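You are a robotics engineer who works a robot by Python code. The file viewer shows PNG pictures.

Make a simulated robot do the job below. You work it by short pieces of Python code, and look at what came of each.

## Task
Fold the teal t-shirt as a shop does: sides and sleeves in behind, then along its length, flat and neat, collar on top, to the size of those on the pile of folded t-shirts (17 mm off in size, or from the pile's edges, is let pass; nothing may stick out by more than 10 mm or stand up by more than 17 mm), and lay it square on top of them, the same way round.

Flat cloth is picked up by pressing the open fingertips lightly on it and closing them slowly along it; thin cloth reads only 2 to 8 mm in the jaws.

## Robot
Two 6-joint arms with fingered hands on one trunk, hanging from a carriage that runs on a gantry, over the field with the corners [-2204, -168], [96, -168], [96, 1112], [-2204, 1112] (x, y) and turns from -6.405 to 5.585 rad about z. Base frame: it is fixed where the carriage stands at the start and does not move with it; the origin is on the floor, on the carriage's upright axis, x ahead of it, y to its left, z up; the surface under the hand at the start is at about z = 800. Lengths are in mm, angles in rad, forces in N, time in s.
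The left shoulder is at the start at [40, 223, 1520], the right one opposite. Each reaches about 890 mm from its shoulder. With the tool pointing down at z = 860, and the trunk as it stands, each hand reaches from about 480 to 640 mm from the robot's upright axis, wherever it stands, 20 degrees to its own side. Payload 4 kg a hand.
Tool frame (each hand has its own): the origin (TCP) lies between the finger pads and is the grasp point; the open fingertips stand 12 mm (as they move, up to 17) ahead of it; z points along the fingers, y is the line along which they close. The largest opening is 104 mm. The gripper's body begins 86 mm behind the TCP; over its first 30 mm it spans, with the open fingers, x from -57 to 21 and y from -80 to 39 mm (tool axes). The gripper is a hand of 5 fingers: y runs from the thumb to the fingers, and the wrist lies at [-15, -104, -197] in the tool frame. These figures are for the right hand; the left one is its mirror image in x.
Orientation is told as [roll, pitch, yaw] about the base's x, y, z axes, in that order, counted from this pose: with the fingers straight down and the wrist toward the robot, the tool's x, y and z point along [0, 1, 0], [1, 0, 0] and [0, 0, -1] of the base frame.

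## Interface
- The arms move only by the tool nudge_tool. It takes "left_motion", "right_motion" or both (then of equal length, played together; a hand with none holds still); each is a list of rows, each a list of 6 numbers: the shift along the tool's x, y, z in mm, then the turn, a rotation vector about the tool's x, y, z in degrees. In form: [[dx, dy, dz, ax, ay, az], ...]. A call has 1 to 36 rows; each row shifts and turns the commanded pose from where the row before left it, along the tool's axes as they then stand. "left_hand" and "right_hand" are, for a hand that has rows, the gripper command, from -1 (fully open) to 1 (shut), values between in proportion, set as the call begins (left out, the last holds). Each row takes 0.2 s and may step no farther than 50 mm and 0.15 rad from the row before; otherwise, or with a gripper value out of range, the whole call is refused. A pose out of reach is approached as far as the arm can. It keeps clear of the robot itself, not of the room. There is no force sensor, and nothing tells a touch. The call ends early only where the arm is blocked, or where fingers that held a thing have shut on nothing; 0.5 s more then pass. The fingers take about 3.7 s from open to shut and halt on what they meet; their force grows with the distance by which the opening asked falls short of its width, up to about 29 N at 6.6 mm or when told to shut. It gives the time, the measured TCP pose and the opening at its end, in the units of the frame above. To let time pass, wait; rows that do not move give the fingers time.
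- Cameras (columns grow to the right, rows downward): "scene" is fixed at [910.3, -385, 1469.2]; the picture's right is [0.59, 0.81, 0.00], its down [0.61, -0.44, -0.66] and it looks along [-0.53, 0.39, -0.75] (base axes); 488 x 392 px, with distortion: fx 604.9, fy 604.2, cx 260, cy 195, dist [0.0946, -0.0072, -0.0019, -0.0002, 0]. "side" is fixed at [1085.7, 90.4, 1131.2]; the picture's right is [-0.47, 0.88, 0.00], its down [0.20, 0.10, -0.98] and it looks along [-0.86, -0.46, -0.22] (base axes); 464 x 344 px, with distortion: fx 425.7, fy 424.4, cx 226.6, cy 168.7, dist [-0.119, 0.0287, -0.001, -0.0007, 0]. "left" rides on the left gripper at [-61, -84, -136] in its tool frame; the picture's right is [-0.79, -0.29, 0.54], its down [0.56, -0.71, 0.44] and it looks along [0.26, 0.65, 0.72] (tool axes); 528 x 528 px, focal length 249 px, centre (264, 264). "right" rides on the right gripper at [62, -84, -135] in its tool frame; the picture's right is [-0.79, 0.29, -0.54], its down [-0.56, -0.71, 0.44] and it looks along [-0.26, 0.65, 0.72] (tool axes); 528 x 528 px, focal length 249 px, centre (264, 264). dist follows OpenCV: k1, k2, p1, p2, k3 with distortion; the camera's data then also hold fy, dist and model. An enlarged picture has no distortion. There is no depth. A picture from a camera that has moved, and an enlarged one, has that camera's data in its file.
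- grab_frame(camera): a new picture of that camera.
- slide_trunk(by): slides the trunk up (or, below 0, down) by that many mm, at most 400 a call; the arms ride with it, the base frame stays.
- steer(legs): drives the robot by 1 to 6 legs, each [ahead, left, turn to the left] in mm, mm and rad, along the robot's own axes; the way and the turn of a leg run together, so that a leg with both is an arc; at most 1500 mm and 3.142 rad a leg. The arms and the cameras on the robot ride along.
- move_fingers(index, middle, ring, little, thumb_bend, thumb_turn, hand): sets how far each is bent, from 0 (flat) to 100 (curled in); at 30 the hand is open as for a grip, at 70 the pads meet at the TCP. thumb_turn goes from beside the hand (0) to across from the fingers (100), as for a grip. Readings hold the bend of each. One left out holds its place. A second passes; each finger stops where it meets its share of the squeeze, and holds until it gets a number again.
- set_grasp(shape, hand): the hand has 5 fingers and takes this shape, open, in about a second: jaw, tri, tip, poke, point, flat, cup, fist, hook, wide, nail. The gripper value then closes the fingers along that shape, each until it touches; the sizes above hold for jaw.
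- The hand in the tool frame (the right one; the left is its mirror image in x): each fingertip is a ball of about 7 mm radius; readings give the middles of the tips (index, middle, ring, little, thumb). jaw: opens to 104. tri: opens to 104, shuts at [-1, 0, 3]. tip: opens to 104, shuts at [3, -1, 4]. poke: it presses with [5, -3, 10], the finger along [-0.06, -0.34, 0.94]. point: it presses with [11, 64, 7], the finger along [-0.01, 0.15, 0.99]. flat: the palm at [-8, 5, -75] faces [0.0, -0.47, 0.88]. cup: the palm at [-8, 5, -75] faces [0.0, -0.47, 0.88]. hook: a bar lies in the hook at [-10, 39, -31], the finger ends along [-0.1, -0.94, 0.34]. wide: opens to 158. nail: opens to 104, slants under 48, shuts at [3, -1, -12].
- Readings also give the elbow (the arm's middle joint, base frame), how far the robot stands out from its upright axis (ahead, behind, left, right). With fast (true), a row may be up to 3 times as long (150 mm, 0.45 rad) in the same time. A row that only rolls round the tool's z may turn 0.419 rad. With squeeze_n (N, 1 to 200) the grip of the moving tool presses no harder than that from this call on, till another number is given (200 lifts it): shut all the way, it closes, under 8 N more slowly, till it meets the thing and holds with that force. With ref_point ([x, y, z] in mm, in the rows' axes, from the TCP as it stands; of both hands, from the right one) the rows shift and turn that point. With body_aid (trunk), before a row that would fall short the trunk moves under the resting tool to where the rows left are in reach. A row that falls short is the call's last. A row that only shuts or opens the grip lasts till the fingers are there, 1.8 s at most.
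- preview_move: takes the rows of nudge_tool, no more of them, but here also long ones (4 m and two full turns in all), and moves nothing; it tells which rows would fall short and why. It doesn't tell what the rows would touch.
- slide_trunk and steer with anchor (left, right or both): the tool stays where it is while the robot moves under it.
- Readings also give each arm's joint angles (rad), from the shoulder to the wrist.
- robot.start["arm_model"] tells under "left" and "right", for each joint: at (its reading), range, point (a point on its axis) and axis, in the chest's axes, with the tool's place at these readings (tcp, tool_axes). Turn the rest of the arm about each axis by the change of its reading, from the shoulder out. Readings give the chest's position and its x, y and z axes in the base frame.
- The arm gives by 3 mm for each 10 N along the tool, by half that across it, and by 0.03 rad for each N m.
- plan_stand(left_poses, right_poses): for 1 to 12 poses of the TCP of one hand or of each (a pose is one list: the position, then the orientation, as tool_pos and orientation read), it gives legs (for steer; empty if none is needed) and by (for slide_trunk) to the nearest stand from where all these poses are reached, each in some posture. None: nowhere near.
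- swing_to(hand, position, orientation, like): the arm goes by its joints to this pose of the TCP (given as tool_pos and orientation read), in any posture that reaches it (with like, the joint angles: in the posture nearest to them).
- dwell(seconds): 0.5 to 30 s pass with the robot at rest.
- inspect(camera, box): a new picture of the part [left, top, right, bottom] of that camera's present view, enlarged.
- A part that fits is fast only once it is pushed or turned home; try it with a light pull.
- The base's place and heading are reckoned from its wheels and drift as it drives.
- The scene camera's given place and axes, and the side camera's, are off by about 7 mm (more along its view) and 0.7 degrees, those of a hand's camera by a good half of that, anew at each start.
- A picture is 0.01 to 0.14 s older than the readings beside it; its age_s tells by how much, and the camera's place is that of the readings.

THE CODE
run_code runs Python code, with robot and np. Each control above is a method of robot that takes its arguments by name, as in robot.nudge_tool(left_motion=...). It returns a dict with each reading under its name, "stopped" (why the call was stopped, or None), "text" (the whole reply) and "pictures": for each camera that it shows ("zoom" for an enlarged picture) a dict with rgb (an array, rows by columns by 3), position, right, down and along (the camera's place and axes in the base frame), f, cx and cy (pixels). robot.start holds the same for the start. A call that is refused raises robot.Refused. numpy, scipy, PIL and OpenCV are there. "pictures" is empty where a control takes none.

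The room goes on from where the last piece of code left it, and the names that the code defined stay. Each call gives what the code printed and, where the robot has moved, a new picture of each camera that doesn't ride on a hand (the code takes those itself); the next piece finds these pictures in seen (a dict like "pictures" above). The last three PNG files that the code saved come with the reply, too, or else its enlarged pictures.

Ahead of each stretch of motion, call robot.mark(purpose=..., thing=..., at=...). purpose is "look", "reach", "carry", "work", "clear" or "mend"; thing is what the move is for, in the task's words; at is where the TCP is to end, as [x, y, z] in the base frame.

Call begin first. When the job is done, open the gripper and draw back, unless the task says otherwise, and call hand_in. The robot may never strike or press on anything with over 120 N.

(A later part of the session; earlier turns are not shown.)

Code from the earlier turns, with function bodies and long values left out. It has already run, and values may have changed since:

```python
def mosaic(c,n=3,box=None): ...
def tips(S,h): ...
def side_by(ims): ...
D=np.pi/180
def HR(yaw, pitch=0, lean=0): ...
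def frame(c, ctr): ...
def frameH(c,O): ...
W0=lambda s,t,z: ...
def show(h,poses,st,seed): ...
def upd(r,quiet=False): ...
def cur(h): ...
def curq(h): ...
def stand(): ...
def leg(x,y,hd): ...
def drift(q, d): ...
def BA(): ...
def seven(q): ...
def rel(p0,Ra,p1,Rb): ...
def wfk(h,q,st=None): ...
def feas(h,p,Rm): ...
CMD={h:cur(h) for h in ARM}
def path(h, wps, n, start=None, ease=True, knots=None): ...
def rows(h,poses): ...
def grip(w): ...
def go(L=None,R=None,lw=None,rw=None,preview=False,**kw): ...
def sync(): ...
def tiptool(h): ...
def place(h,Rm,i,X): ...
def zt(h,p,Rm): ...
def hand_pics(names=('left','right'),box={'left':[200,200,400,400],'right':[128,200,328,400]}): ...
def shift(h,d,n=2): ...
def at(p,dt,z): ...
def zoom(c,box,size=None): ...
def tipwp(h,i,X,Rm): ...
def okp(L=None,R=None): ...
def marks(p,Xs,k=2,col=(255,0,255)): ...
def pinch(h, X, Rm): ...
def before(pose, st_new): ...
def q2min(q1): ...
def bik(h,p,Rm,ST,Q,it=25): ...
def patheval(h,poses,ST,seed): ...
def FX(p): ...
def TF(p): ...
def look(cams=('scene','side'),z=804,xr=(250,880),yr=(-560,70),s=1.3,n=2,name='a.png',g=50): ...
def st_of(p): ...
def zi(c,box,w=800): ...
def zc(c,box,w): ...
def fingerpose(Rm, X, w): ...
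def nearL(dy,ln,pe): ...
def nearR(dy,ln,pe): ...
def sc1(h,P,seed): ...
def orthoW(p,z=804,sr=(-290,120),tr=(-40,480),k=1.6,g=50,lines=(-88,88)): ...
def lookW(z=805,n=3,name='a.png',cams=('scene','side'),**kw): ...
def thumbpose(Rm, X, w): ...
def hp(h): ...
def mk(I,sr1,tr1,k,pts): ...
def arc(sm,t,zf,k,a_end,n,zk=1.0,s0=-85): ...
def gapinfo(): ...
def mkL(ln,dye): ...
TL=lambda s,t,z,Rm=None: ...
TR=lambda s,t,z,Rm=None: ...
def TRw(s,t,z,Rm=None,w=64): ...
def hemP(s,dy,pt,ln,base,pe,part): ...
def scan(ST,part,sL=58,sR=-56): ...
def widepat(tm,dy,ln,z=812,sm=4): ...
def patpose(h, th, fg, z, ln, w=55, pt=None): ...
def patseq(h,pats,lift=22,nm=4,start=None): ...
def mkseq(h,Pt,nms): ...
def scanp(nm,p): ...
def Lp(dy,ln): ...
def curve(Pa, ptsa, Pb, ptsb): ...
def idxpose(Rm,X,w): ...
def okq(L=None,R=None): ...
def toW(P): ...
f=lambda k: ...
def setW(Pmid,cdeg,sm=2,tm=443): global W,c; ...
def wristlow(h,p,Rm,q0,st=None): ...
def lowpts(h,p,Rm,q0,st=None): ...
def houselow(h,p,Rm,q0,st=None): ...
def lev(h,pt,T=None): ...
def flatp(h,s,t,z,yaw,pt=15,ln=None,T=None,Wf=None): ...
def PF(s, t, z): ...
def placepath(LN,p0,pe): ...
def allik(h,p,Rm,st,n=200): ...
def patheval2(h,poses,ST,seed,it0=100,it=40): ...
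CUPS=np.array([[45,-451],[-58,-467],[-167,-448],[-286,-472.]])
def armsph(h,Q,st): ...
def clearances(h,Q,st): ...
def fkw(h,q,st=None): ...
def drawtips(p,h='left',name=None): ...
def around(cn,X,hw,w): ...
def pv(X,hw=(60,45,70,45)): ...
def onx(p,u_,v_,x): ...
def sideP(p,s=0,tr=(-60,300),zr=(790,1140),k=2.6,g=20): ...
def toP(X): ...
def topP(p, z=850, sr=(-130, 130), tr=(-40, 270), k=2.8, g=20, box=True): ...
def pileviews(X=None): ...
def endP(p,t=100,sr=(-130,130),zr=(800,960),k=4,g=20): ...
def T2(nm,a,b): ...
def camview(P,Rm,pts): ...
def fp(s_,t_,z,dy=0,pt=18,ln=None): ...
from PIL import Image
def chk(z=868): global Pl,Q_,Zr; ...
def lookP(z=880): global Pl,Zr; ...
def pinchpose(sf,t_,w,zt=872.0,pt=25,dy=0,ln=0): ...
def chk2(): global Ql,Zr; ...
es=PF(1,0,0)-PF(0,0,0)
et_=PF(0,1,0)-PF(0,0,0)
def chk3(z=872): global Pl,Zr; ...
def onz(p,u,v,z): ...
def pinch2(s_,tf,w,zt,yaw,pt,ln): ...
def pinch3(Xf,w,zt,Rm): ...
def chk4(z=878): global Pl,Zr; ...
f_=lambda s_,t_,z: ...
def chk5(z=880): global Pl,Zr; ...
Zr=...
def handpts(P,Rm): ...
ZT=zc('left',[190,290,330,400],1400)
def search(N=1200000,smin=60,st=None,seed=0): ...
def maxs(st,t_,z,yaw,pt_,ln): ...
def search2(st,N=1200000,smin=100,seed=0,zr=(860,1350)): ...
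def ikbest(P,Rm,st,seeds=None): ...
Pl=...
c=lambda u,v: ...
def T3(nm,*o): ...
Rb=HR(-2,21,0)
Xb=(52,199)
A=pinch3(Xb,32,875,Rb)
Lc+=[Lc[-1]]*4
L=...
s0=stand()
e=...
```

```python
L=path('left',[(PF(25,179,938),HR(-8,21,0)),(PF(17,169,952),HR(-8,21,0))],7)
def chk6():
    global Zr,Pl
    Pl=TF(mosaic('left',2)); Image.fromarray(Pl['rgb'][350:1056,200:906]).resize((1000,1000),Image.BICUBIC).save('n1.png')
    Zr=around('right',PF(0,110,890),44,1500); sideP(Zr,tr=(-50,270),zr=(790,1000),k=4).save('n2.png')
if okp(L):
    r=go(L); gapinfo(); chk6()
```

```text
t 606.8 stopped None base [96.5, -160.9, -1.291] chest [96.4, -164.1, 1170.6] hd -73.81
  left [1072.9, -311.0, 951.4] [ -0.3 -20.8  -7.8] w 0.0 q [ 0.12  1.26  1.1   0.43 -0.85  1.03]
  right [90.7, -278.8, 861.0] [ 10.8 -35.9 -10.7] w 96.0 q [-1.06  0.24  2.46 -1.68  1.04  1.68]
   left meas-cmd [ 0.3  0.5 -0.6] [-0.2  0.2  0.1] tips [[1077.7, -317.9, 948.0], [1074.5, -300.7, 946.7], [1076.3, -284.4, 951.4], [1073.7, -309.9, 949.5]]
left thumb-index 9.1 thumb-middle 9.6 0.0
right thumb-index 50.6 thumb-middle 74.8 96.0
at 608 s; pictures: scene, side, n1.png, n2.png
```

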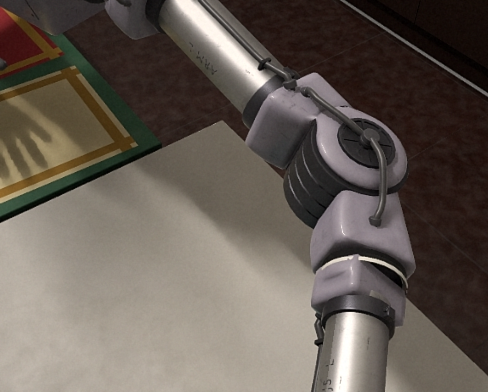

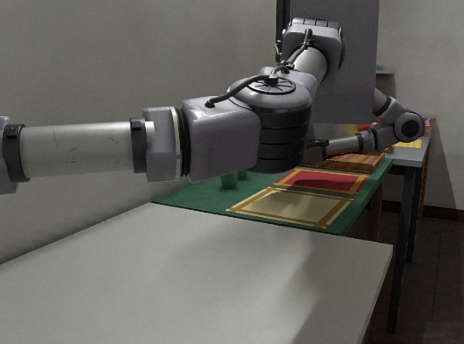

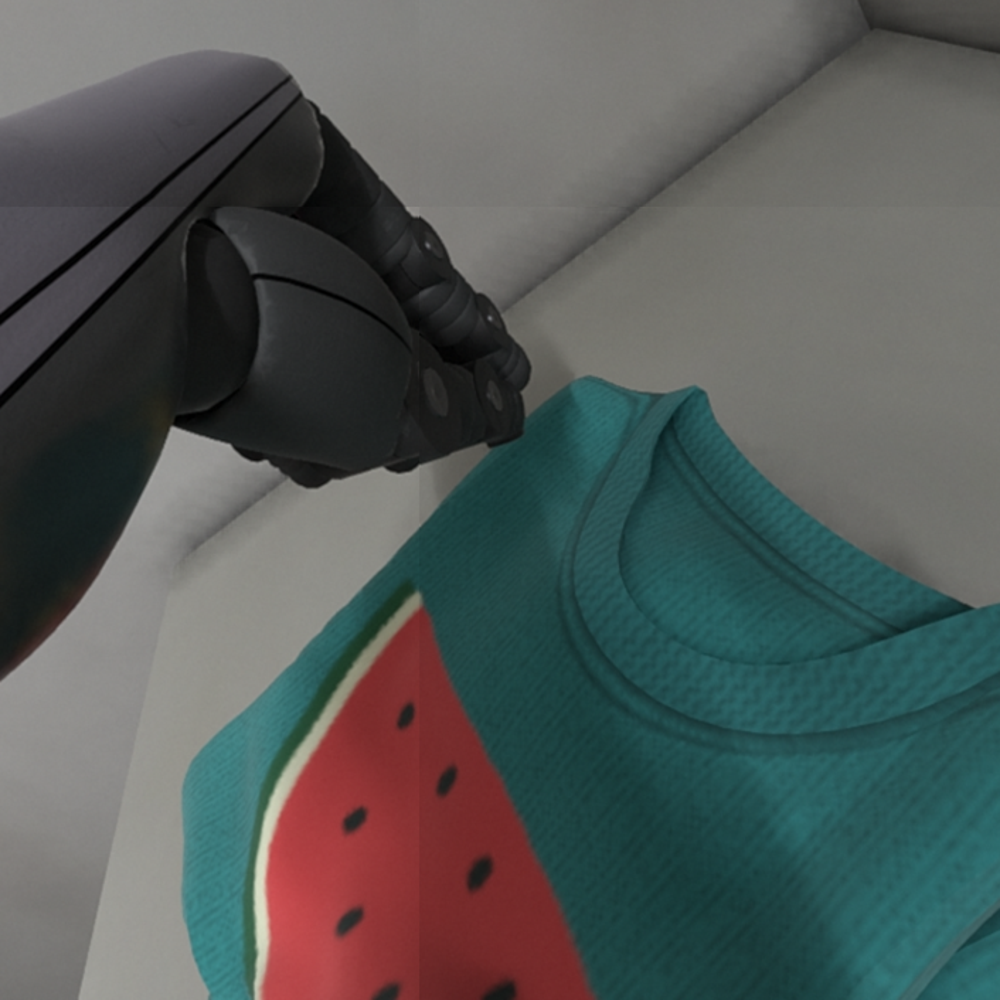

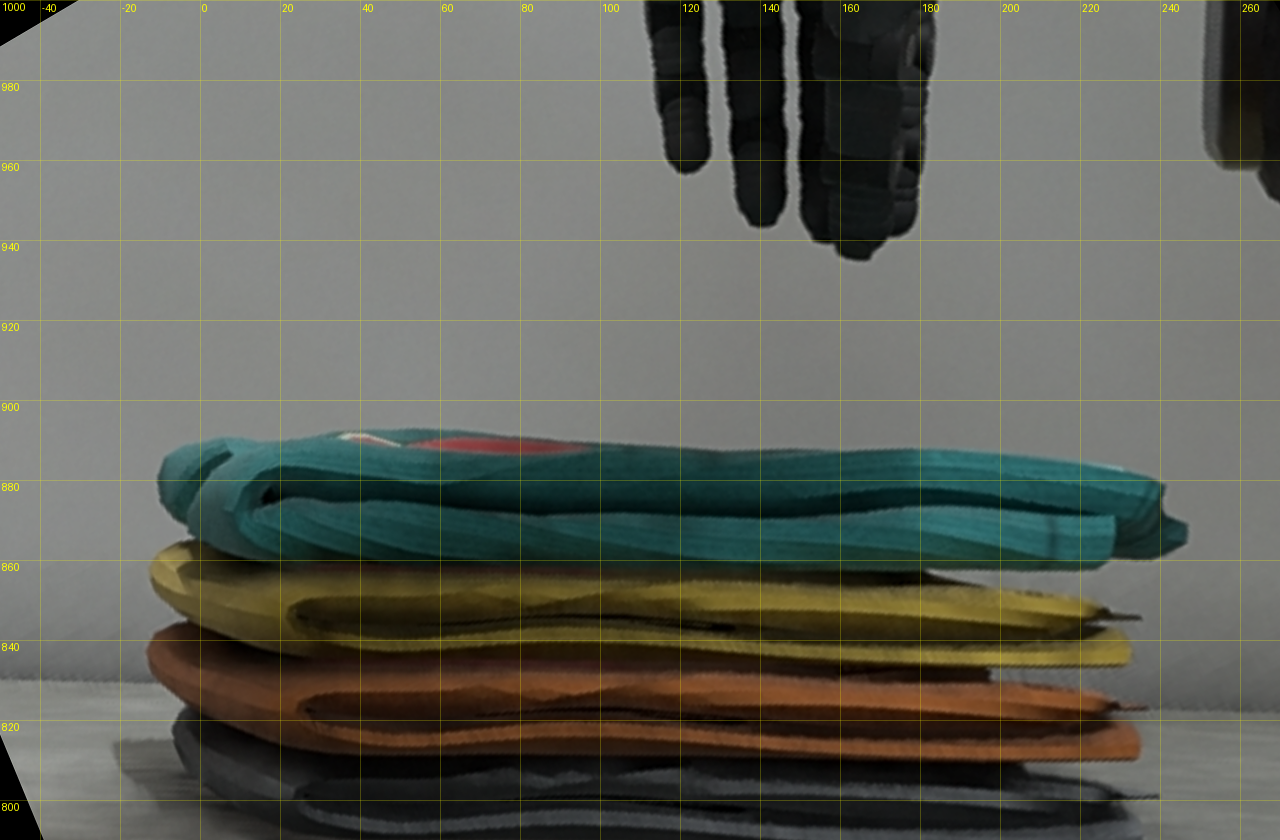

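```python
s0=stand()
def maxs2(st,t_,z,ori):
    Rm=HR(*ori); best=None; q=None
    for s_ in range(10,120,4):
        qq,sc,sv=ikbest(PF(s_,t_,z),Rm,st,None if q is None else [q])
        if sc>0 and qq[2]>0.3: best=(s_,qq.round(2).tolist(),round(float(sv))); q=qq
        elif best is not None: break
    return best
for hd in (-73.8,-80):
    st=s0.copy(); st[2]=hd*D; print(hd)
    for ori in ((-65,0,45),(-65,8,45),(-60,6,50),(-55,8,45),(-55,4,55),(-45,10,40),(-40,15,35),(-10,30,0),(-15,35,5),(-25,28,15)):
        print('  ',ori,maxs2(st,190,878,ori))
```

```text
-73.8
   (-65, 0, 45) (50, [0.78, 0.96, 0.48, 0.48, -0.58, -0.86], 18)
   (-65, 8, 45) (62, [0.75, 0.99, 0.47, 0.64, -0.44, -0.9], 14)
   (-60, 6, 50) (62, [0.75, 0.93, 0.42, 0.21, -0.38, -0.55], 18)
   (-55, 8, 45) (58, [0.79, 0.92, 0.41, 0.17, -0.43, -0.43], 17)
   (-55, 4, 55) (58, [0.8, 0.87, 0.31, -0.27, -0.35, -0.18], 13)
   (-45, 10, 40) (50, [0.83, 0.9, 0.36, -0.04, -0.49, -0.12], 15)
   (-40, 15, 35) (54, [0.86, 0.9, 0.3, -0.09, -0.43, 0.04], 10)
   (-10, 30, 0) (62, [0.67, 0.94, 0.4, -0.1, -0.32, 0.87], 21)
   (-15, 35, 5) (62, [0.57, 0.95, 0.4, -0.44, -0.22, 1.21], 15)
   (-25, 28, 15) (62, [0.71, 0.94, 0.39, -0.01, -0.32, 0.5], 19)
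-80
   (-65, 0, 45) (62, [0.68, 1.1, 0.4, 0.69, -0.52, -0.94], 6)
   (-65, 8, 45) (70, [0.49, 1.14, 0.49, 0.88, -0.39, -0.86], 11)
   (-60, 6, 50) (74, [0.65, 1.06, 0.35, 0.42, -0.32, -0.63], 7)
   (-55, 8, 45) (70, [0.71, 1.05, 0.31, 0.37, -0.36, -0.52], 4)
   (-55, 4, 55) (66, [0.55, 1.02, 0.4, -0.05, -0.37, -0.13], 18)
   (-45, 10, 40) (62, [0.73, 1.03, 0.3, 0.13, -0.43, -0.15], 6)
   (-40, 15, 35) (62, [0.6, 1.05, 0.4, 0.14, -0.45, 0.08], 14)
   (-10, 30, 0) (70, [0.42, 1.08, 0.42, 0.07, -0.29, 0.98], 17)
   (-15, 35, 5) (22, [-1.1, 1.65, 0.93, -0.2, -0.49, 2.71], 26)
   (-25, 28, 15) (70, [0.46, 1.08, 0.42, 0.16, -0.29, 0.59], 16)
at 608 s; pictures: none, as the robot has not moved
```

```python
import inspect as _i, linecache
ks=[k for k in linecache.cache if k.startswith('code')]
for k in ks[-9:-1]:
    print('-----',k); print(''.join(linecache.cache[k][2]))
chk6()
Zs=around('scene',PF(0,110,880),26,1000); Image.fromarray(Zs['rgb']).save('n3.png')
```

```text
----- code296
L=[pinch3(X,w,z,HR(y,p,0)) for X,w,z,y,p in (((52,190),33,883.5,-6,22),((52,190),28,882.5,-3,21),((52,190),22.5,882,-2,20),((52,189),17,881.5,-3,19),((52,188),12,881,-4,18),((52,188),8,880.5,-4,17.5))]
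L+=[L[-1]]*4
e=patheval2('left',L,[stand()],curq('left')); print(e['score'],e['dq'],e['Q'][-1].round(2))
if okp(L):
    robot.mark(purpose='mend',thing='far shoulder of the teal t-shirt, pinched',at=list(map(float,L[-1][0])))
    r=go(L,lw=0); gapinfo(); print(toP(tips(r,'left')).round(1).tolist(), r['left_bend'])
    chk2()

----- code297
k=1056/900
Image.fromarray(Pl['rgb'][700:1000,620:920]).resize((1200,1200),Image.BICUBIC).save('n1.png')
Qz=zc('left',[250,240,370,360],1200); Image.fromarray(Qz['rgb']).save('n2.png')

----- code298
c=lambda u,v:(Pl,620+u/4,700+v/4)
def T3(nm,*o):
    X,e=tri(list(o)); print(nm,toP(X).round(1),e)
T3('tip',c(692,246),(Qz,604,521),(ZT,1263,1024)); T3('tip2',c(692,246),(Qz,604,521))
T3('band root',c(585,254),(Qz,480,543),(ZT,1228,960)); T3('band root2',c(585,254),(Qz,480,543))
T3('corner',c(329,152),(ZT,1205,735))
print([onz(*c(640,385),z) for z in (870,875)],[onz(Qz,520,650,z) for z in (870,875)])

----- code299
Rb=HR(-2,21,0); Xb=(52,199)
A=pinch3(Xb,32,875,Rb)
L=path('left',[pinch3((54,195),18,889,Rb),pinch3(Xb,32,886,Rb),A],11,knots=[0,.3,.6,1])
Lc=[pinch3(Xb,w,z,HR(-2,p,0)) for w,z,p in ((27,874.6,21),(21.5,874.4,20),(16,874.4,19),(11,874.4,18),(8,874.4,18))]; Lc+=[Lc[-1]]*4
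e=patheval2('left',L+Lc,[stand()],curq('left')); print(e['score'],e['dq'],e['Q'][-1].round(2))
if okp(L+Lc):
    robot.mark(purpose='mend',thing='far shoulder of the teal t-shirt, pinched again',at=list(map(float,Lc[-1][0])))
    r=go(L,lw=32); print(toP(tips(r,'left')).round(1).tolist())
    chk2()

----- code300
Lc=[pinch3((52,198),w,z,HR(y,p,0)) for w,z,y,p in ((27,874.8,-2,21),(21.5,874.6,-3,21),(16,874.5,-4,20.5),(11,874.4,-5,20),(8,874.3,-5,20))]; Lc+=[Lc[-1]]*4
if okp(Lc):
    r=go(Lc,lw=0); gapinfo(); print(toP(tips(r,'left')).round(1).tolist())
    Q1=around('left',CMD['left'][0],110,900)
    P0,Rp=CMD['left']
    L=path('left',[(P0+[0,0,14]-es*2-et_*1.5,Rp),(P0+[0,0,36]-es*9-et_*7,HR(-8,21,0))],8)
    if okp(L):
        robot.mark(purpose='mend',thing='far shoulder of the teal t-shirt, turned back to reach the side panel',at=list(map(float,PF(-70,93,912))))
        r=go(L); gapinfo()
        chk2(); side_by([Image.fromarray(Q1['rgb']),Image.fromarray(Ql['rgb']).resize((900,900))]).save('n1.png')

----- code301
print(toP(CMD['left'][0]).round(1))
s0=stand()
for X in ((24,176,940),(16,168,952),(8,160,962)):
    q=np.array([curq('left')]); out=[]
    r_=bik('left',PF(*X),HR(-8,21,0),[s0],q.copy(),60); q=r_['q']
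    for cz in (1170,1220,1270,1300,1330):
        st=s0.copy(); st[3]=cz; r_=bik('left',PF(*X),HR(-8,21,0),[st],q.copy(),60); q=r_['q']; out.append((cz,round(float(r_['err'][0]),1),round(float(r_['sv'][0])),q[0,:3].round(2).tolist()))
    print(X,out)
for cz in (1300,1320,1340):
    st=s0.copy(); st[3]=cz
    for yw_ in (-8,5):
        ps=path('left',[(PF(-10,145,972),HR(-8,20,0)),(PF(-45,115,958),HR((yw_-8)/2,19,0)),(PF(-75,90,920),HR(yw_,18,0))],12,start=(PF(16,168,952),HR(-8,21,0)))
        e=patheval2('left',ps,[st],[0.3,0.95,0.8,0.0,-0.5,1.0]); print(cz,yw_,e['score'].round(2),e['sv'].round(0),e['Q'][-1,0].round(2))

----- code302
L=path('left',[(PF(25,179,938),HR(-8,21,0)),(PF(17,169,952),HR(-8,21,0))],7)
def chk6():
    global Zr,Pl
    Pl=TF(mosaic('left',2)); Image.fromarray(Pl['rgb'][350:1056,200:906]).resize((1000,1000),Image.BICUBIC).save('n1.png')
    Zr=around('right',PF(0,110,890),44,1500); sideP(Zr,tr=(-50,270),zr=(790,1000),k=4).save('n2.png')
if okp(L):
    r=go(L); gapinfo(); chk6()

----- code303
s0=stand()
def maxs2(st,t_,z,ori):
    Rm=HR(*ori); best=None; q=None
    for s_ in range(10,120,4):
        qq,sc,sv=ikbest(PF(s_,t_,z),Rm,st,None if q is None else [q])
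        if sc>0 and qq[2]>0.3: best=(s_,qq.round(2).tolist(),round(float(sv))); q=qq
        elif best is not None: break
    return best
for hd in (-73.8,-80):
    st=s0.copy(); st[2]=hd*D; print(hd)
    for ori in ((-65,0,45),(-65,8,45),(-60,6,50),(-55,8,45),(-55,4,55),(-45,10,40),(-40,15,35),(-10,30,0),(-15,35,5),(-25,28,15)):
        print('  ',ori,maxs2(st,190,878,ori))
at 610 s; pictures: n1.png, n2.png, n3.png
```

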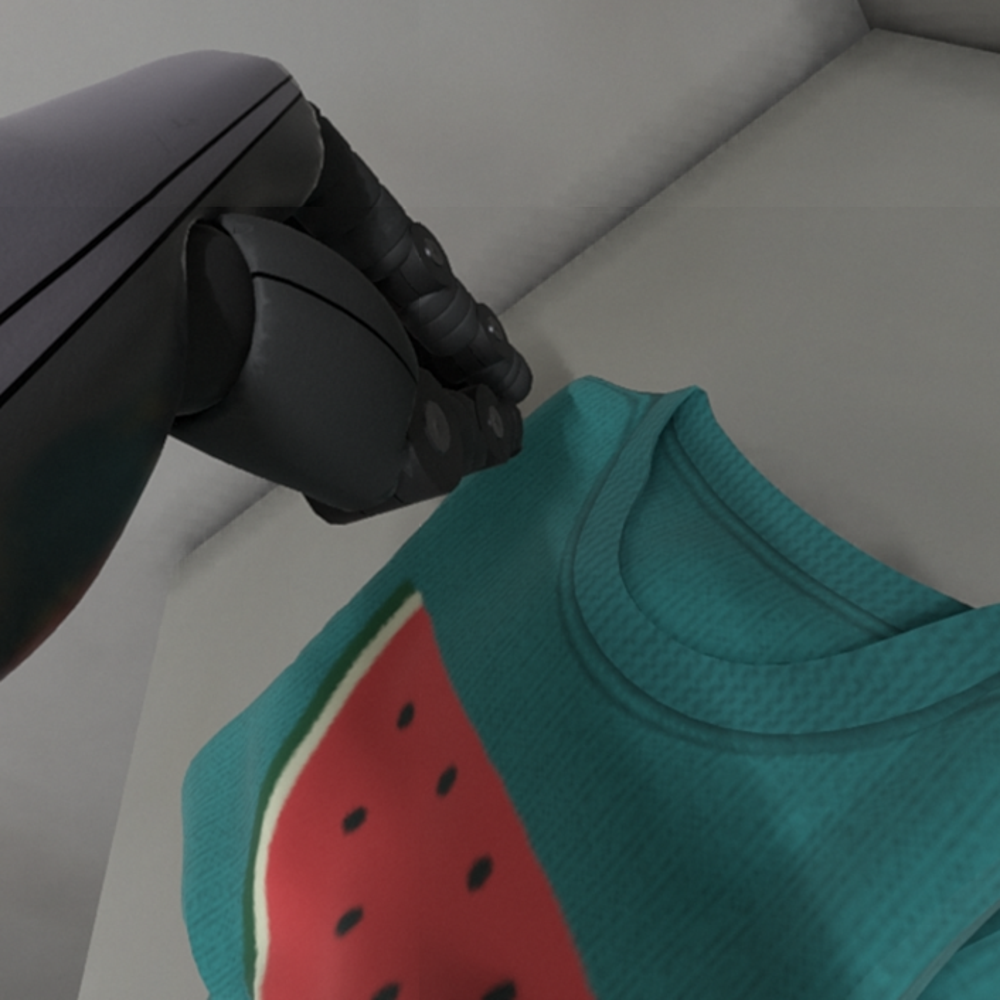

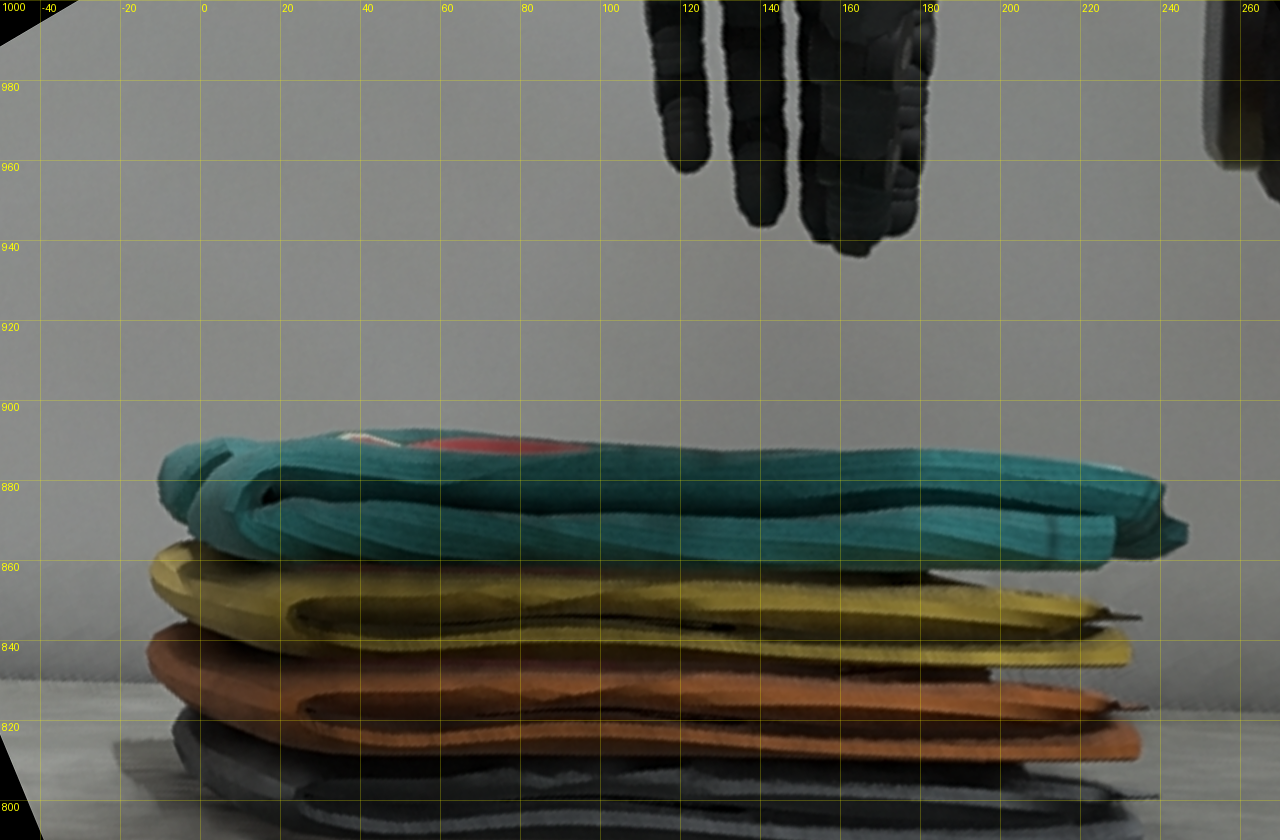

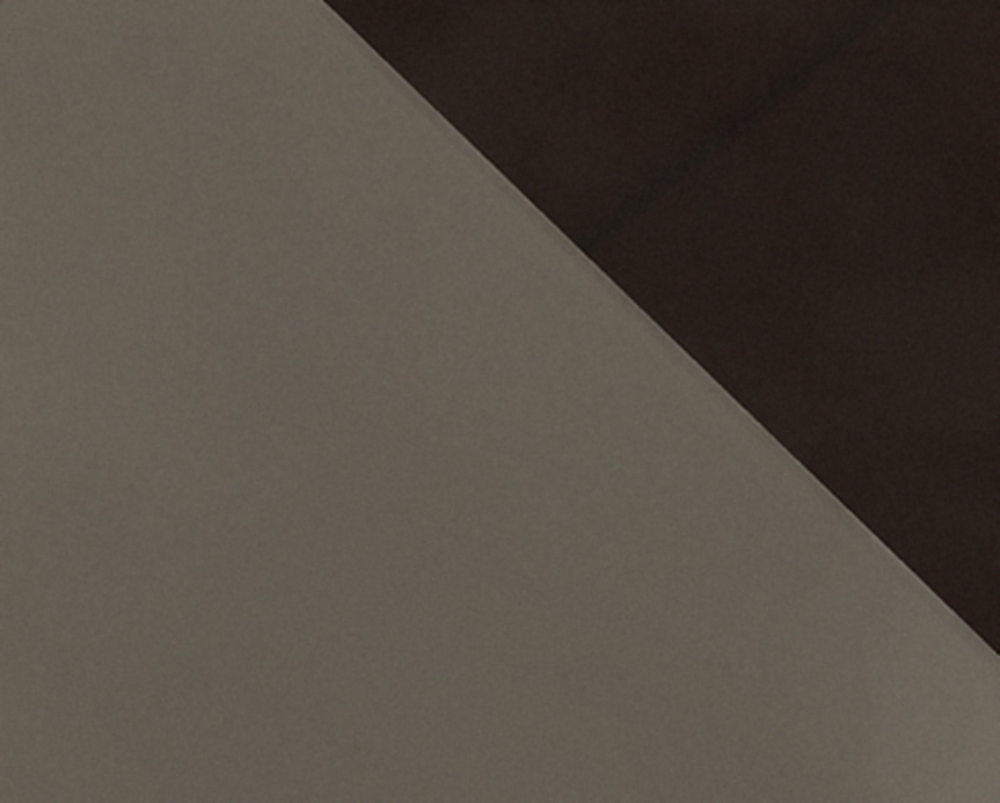

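```python
Image.fromarray(ZT['rgb']).save('n1.png')
print(toP(ZT['position']).round(0))
topP(ZT,z=870,sr=(-130,150)).save('n2.png')
a=robot.grab_frame(camera='side')['pictures']['side']; b=robot.grab_frame(camera='scene')['pictures']['scene']; c_=robot.grab_frame(camera='left')['pictures']['left']; d_=robot.grab_frame(camera='right')['pictures']['right']
side_by([Image.fromarray(x['rgb']) for x in (a,b,c_,d_)]).save('n3.png')
```

```text
[  21.  -83. 1270.]
at 610 s; pictures: n1.png, n2.png
```

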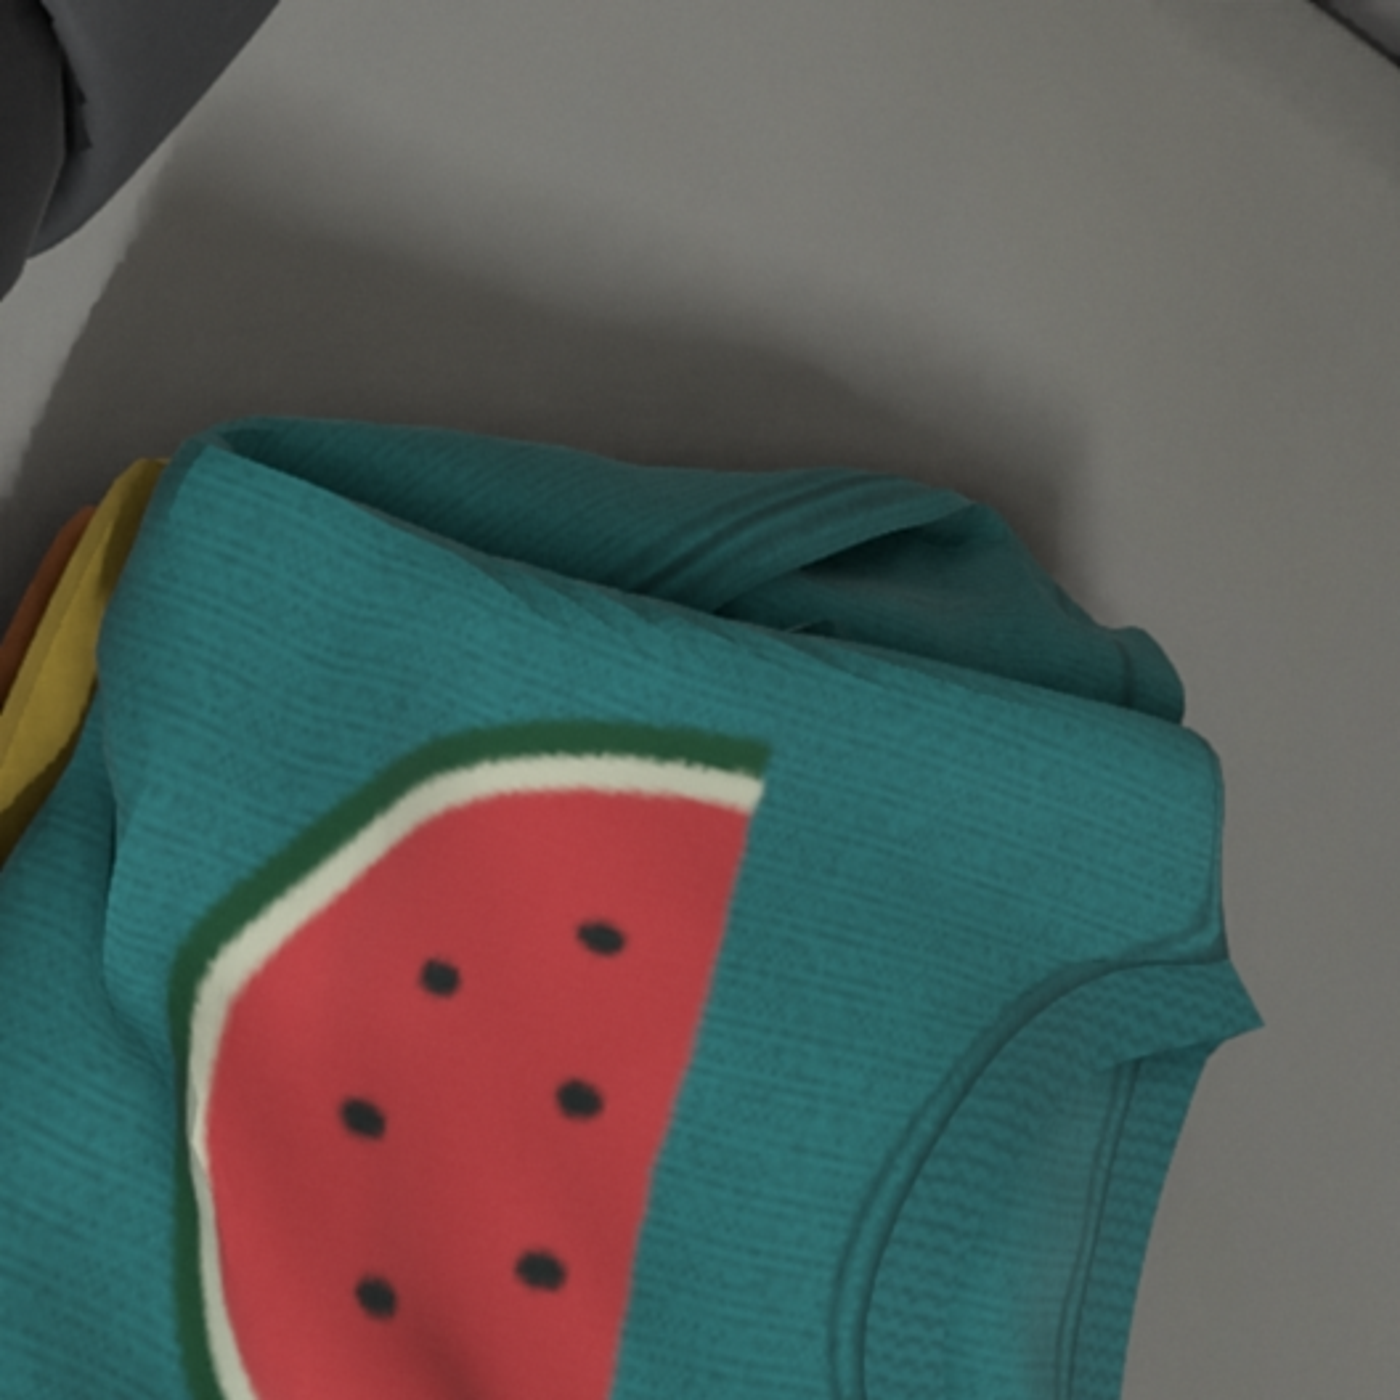

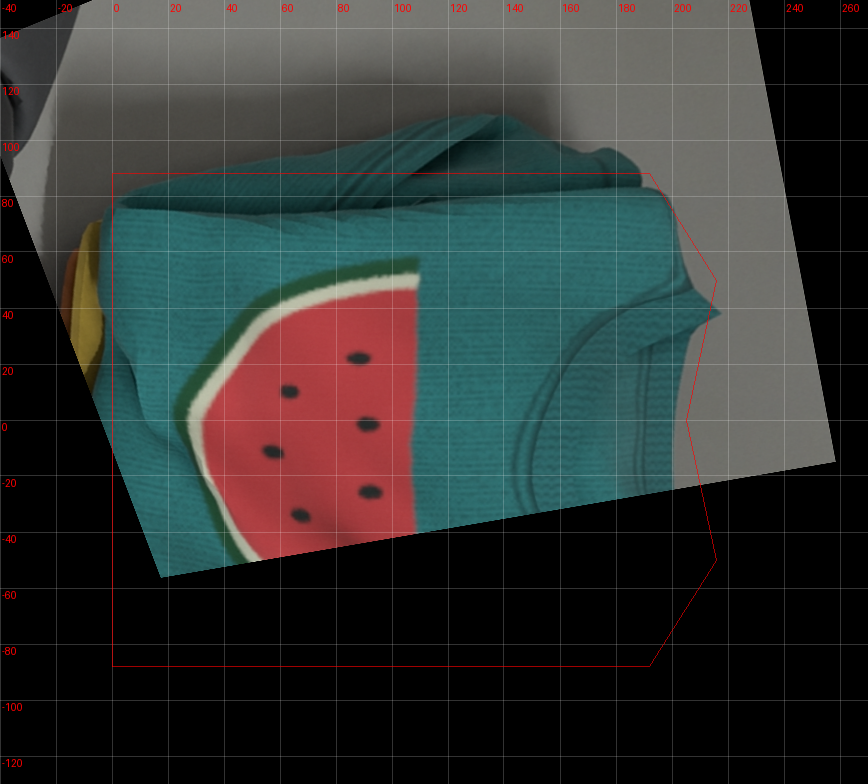

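```python
am=robot.start['arm_model']['left']; print([(j['range']) for j in am['joints']] if isinstance(am,dict) and 'joints' in am else am)
s0=stand()
for X in ((16,168,952),(-10,145,972),(-45,115,958),(-75,90,915)):
    print(X)
    for yw in (-65,-45,-25,-5,15):
        row=[]
        for pt,ln in ((0,45),(8,40),(15,25),(25,25),(20,0),(30,0),(40,0),(30,-15)):
            q,sc,sv=ikbest(PF(*X),HR(yw,pt,ln),s0)
            row.append('%5.2f'%max(sc,-9))
        print('   ',yw,' '.join(row))
```

```text
{'at': [0.51295, -0.29531, 0.0, 0.97075, 2.75518, 0.87022, -2.92482], 'range': [[-1.15192, 2.96706], [-0.40143, 2.56563], [0.0, 0.0], [0.03491, 2.51327], [-2.86234, 2.86234], [-2.00713, 2.00713], [-3.00197, 3.00197]], 'point': [[40.0, 152.4, 0.0], [40.0, 223.0, 0.0], [88.5, 193.0, -86.0], [227.9, 122.9, -272.0], [322.1, 99.3, -307.7], [518.0, 3.7, -329.6], [551.1, 3.7, -373.5]], 'axis': [[0.0, -1.0, 0.0], [0.8713, 0.0, 0.4908], [0.0, 0.0, 0.0], [-0.1428, -0.9567, 0.2535], [-0.9842, 0.1643, 0.0657], [0.1717, 0.9767, 0.1289], [-0.6017, 0.0004, 0.7987]], 'slides': [False, False, False, False, False, False, False], 'tcp': [622.4, -11.4, -526.8], 'tool_axes': [[-0.0001, 1.0, -0.0005], [1.0, 0.0001, -0.0002], [-0.0002, -0.0005, -1.0]]}
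(16, 168, 952)
    -65  0.79 -9.00 -0.05 -2.98 -9.00 -9.00 -9.00 -9.00
    -45  1.43  1.55  0.44 -9.00  0.49 -0.08 -6.53 -9.00
    -25  0.59  1.31  1.50  1.45 -9.00 -9.00 -9.00 -8.59
    -5 -9.00 -9.00  1.05  1.54  1.18  0.75  0.81 -9.00
    15 -9.00 -9.00 -9.00 -9.00  1.40  1.67  1.85  1.15
(-10, 145, 972)
    -65 -9.00 -9.00 -9.00 -9.00  0.25  0.35 -0.06 -9.00
    -45  0.88 -9.00 -9.00 -9.00 -9.00 -9.00 -9.00 -2.06
    -25  1.48  1.61 -8.23 -9.00 -9.00 -9.00 -9.00 -9.00
    -5 -5.87  1.03  1.56  1.68 -9.00 -9.00 -9.00 -9.00
    15 -9.00 -9.00  0.68  1.25  1.23  1.23  1.37 -9.00
(-45, 115, 958)
    -65 -9.00 -9.00 -9.00 -9.00 -9.00 -9.00 -9.00 -3.62
    -45 -9.00 -9.00 -9.00 -9.00 -9.00 -9.00 -9.00 -9.00
    -25  1.31 -1.22 -9.00 -9.00 -9.00 -9.00 -9.00 -9.00
    -5  1.45  1.62  0.69 -1.02 -9.00 -9.00 -9.00 -9.00
    15 -9.00  0.53  1.56  1.75 -9.00 -9.00 -9.00 -9.00
(-75, 90, 915)
    -65 -9.00 -9.00 -9.00 -9.00 -9.00 -9.00 -9.00 -1.37
    -45 -9.00 -9.00 -9.00 -9.00 -9.00 -9.00 -9.00 -9.00
    -25  0.00 -9.00 -9.00 -9.00 -9.00 -9.00 -9.00 -9.00
    -5  1.64  1.46 -9.00 -9.00 -9.00 -9.00 -9.00 -9.00
    15  0.95  1.50  1.47  1.65 -9.00 -9.00 -9.00 -9.00
at 610 s; pictures: none, as the robot has not moved
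```

```python
Zq=around('left',PF(50,195,877),36,1200); Image.fromarray(Zq['rgb']).save('n1.png')
print(toP(Zq['position']).round(0))
topP(Zq,z=877,sr=(-10,110),tr=(130,250),k=8,g=10).save('n2.png')
print('cups',[toP(np.r_[c_,0]).round(0) for c_ in CUPS])
def tt(w): # left-hand tips in tool frame for opening w (approx)
    f=w/104; arc=4*f*(1-f)*5
    return np.array([[-(6+5*f),w/2+7,4+arc],[10,w/2+7,4+arc],[26+5*f,w/2+8,arc],[0,-(w/2+8),3+arc]])
def pinchT(Xt,w,Rm):  # thumb centre at Xt (pile frame)
    return PF(*Xt)-Rm@tt(w)[3],Rm
Rl=HR(-65,0,45)
A=pinchT((45,172,880.5),30,Rl); print(toP(A[0]).round(1),toP(A[0]+tt(30)@Rl.T).round(1).tolist())
print(toP(handpts(*A)[-3:]).round(0))
s0=stand()
Lp=path('left',[(A[0]+[0,0,28],HR(-58,2,42)),A],12,knots=[0,.7,1])
B=pinchT((45,175,879),4,Rl)
Fl=path('left',[(PF(40,180,905),HR(-60,2,44)),(PF(16,165,948),HR(-44,5,42)),(PF(-12,140,962),HR(-25,8,40)),(PF(-45,113,950),HR(-6,9,37)),(PF(-74,88,912),HR(8,13,30))],24,start=B)
e=patheval2('left',Lp+[B]+Fl,[s0],curq('left')); print(e['score'],e['marg'],e['sv'],e['dq']); Q=e['Q'][:,0]; print(Q[::3].round(2))
w_,t_,c_,b_,_,_=clearances('left',Q,s0); print(w_.min(),t_.round(0),c_.min(),b_.min())
print(houselow('left',*A,Q[11],s0)); print(houselow('left',*Fl[-1],Q[-1],s0))
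```

```text
[-124.  179. 1053.]
cups [array([-1017.,    86.,     0.]), array([-1121.,    80.,     0.]), array([-1223.,    38.,     0.]), array([-1345.,    36.,     0.])]
[ 45.2 195.5 885.5] [[50.4, 216.9, 874.5], [62.5, 214.2, 886.9], [72.0, 213.1, 902.0], [45.0, 172.0, 880.5]]
[[-109.  144.  939.]
 [-103.  122. 1035.]
 [ -34.  172.  969.]]
[0.805] [0.343] [24.141] [0.227]
[[ 0.23  1.21  1.05  0.39 -0.85  0.87]
 [ 0.54  1.07  0.84  0.33 -0.79  0.23]
 [ 0.77  0.98  0.61  0.32 -0.71 -0.42]
 [ 0.75  0.97  0.58  0.41 -0.65 -0.71]
 [ 0.62  1.    0.65  0.5  -0.63 -0.73]
 [ 0.53  1.03  0.78  0.44 -0.69 -0.5 ]
 [ 0.46  1.06  0.91  0.31 -0.82 -0.22]
 [ 0.41  1.08  1.02  0.19 -0.99  0.04]
 [ 0.41  1.06  1.09  0.05 -1.2   0.27]
 [ 0.43  1.03  1.11 -0.05 -1.39  0.44]
 [ 0.43  1.    1.12 -0.11 -1.54  0.59]
 [ 0.32  1.02  1.2  -0.06 -1.62  0.79]
 [ 0.26  1.02  1.24 -0.03 -1.66  0.93]]
120.62443837054633 [165. 163. 159. 152. 143. 132. 119. 103.  95.  85.  77.  71.  67.  74.  82.  90.  99. 109. 118. 128. 136. 143. 148. 153. 157. 159. 159. 158. 155.
 152. 150. 147. 141. 136. 130. 125. 120.] 407.1985665721007 319.14440662903263
([([988.0, -214.0], 1012), ([901.0, -368.0], 977)], array([ 0.73,  0.97,  0.56,  0.46, -0.62, -0.79]), array([1046., 1023.]))
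([([876.0, -326.0], 1115), ([800.0, -387.0], 964)], array([ 0.26,  1.02,  1.24, -0.03, -1.66,  0.93]), array([1004.,  994.]))
at 610 s; pictures: n1.png, n2.png
```

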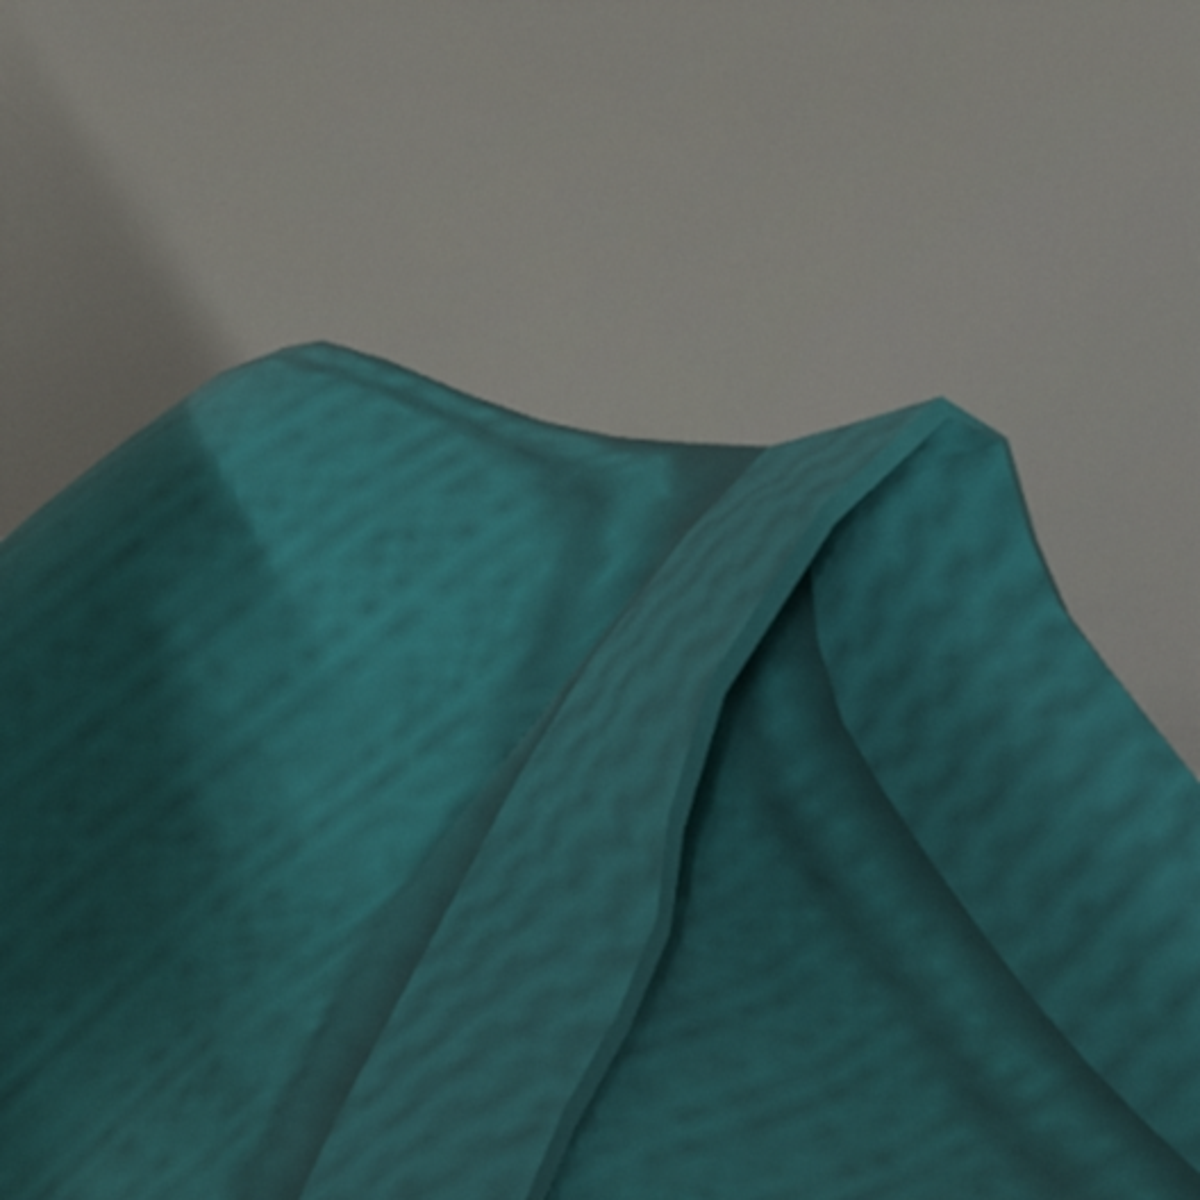

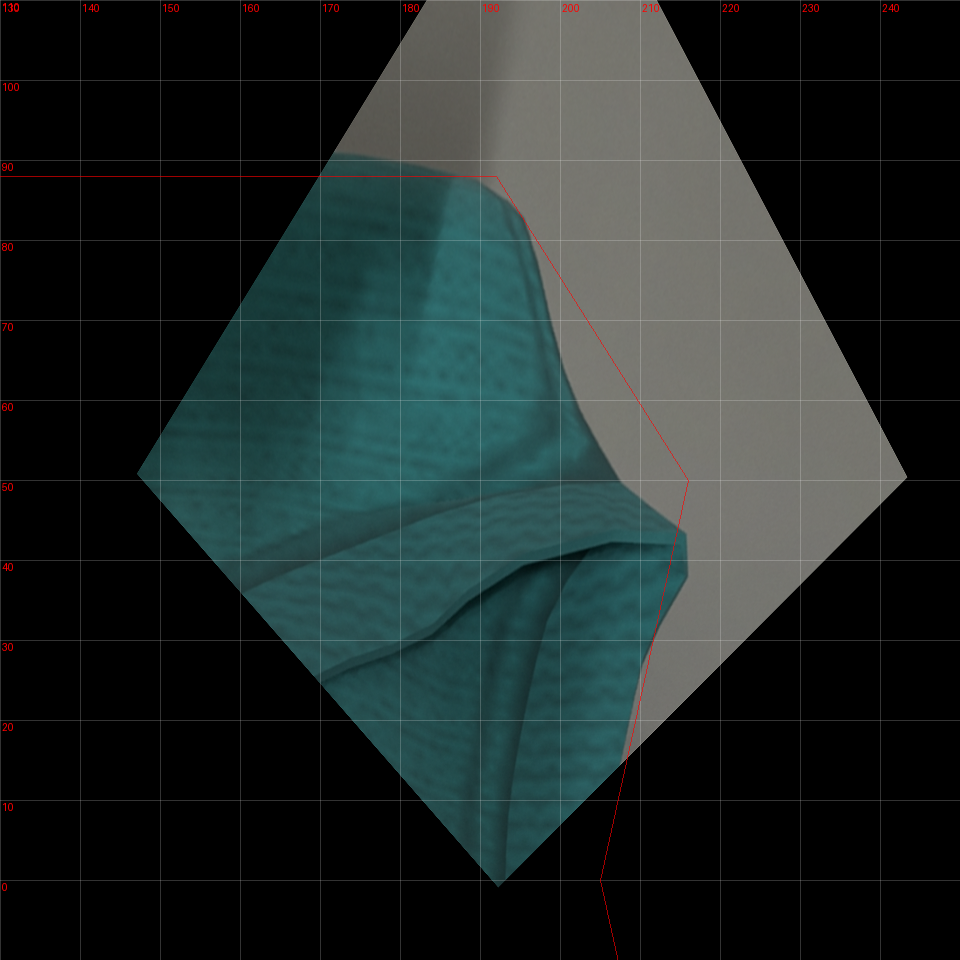

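```python
Rl=HR(-63,0,49)
A=pinchT((51,172,885),30,Rl); print(toP(A[0]).round(1),toP(A[0]+tt(30)@Rl.T).round(1).tolist(),toP(handpts(*A)[-3:]).round(0).tolist())
Lp=path('left',[(A[0]+[0,0,24]-es*5,HR(-55,3,43)),A],15,knots=[0,.72,1])
A2=pinchT((51,172,879.3),30,Rl)
e=patheval2('left',Lp+[A2],[s0],curq('left')); print(e['score'],e['marg'],e['sv'],e['dq'],e['Q'][-1].round(2))
if okp(Lp+[A2]):
    robot.mark(purpose='mend',thing='far shoulder of the teal t-shirt, pinched at its edge',at=list(map(float,A2[0])))
    r=go(Lp,lw=30); print(toP(tips(r,'left')).round(1).tolist(), tiptool('left').round(1).tolist())
    chk2()
```

```text
[ 51.6 195.6 889.7] [[58.4, 216.6, 878.7], [69.5, 213.7, 891.9], [77.9, 212.5, 907.7], [51.0, 172.0, 885.0]] [[-108.0, 151.0, 933.0], [-109.0, 130.0, 1030.0], [-34.0, 177.0, 968.0]]
[0.733] [0.459] [21.984] [0.161] [[ 0.77  0.94  0.49  0.3  -0.53 -0.72]]
t 613.9 stopped None base [96.5, -160.9, -1.291] chest [96.5, -164.2, 1170.6] hd -73.81
  left [1113.0, -329.6, 889.3] [ 48.9  -0.2 -62.9] w 30.7 q [ 0.76  0.94  0.51  0.31 -0.55 -0.71]
  right [90.8, -278.8, 861.1] [ 10.8 -35.9 -10.7] w 96.0 q [-1.06  0.24  2.46 -1.68  1.04  1.68]
   left meas-cmd [ 0.9  0.5 -0.4] [-0.2 -0.   0.1] tips [[1121.7, -349.8, 881.0], [1131.8, -345.4, 895.0], [1139.5, -340.4, 911.7], [1104.1, -307.7, 886.9]]
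[[56.8, 216.9, 881.0], [67.6, 214.7, 895.0], [76.2, 211.5, 911.7], [80.9, 211.4, 933.3], [48.6, 171.9, 886.9]] [[-7.3, 21.9, 4.4], [10.5, 22.6, 3.5], [29.1, 21.8, -0.6], [48.4, 22.9, -11.3], [-0.4, -23.6, 3.1]]
at 614 s; pictures: scene, side, n1.png, n2.png
```

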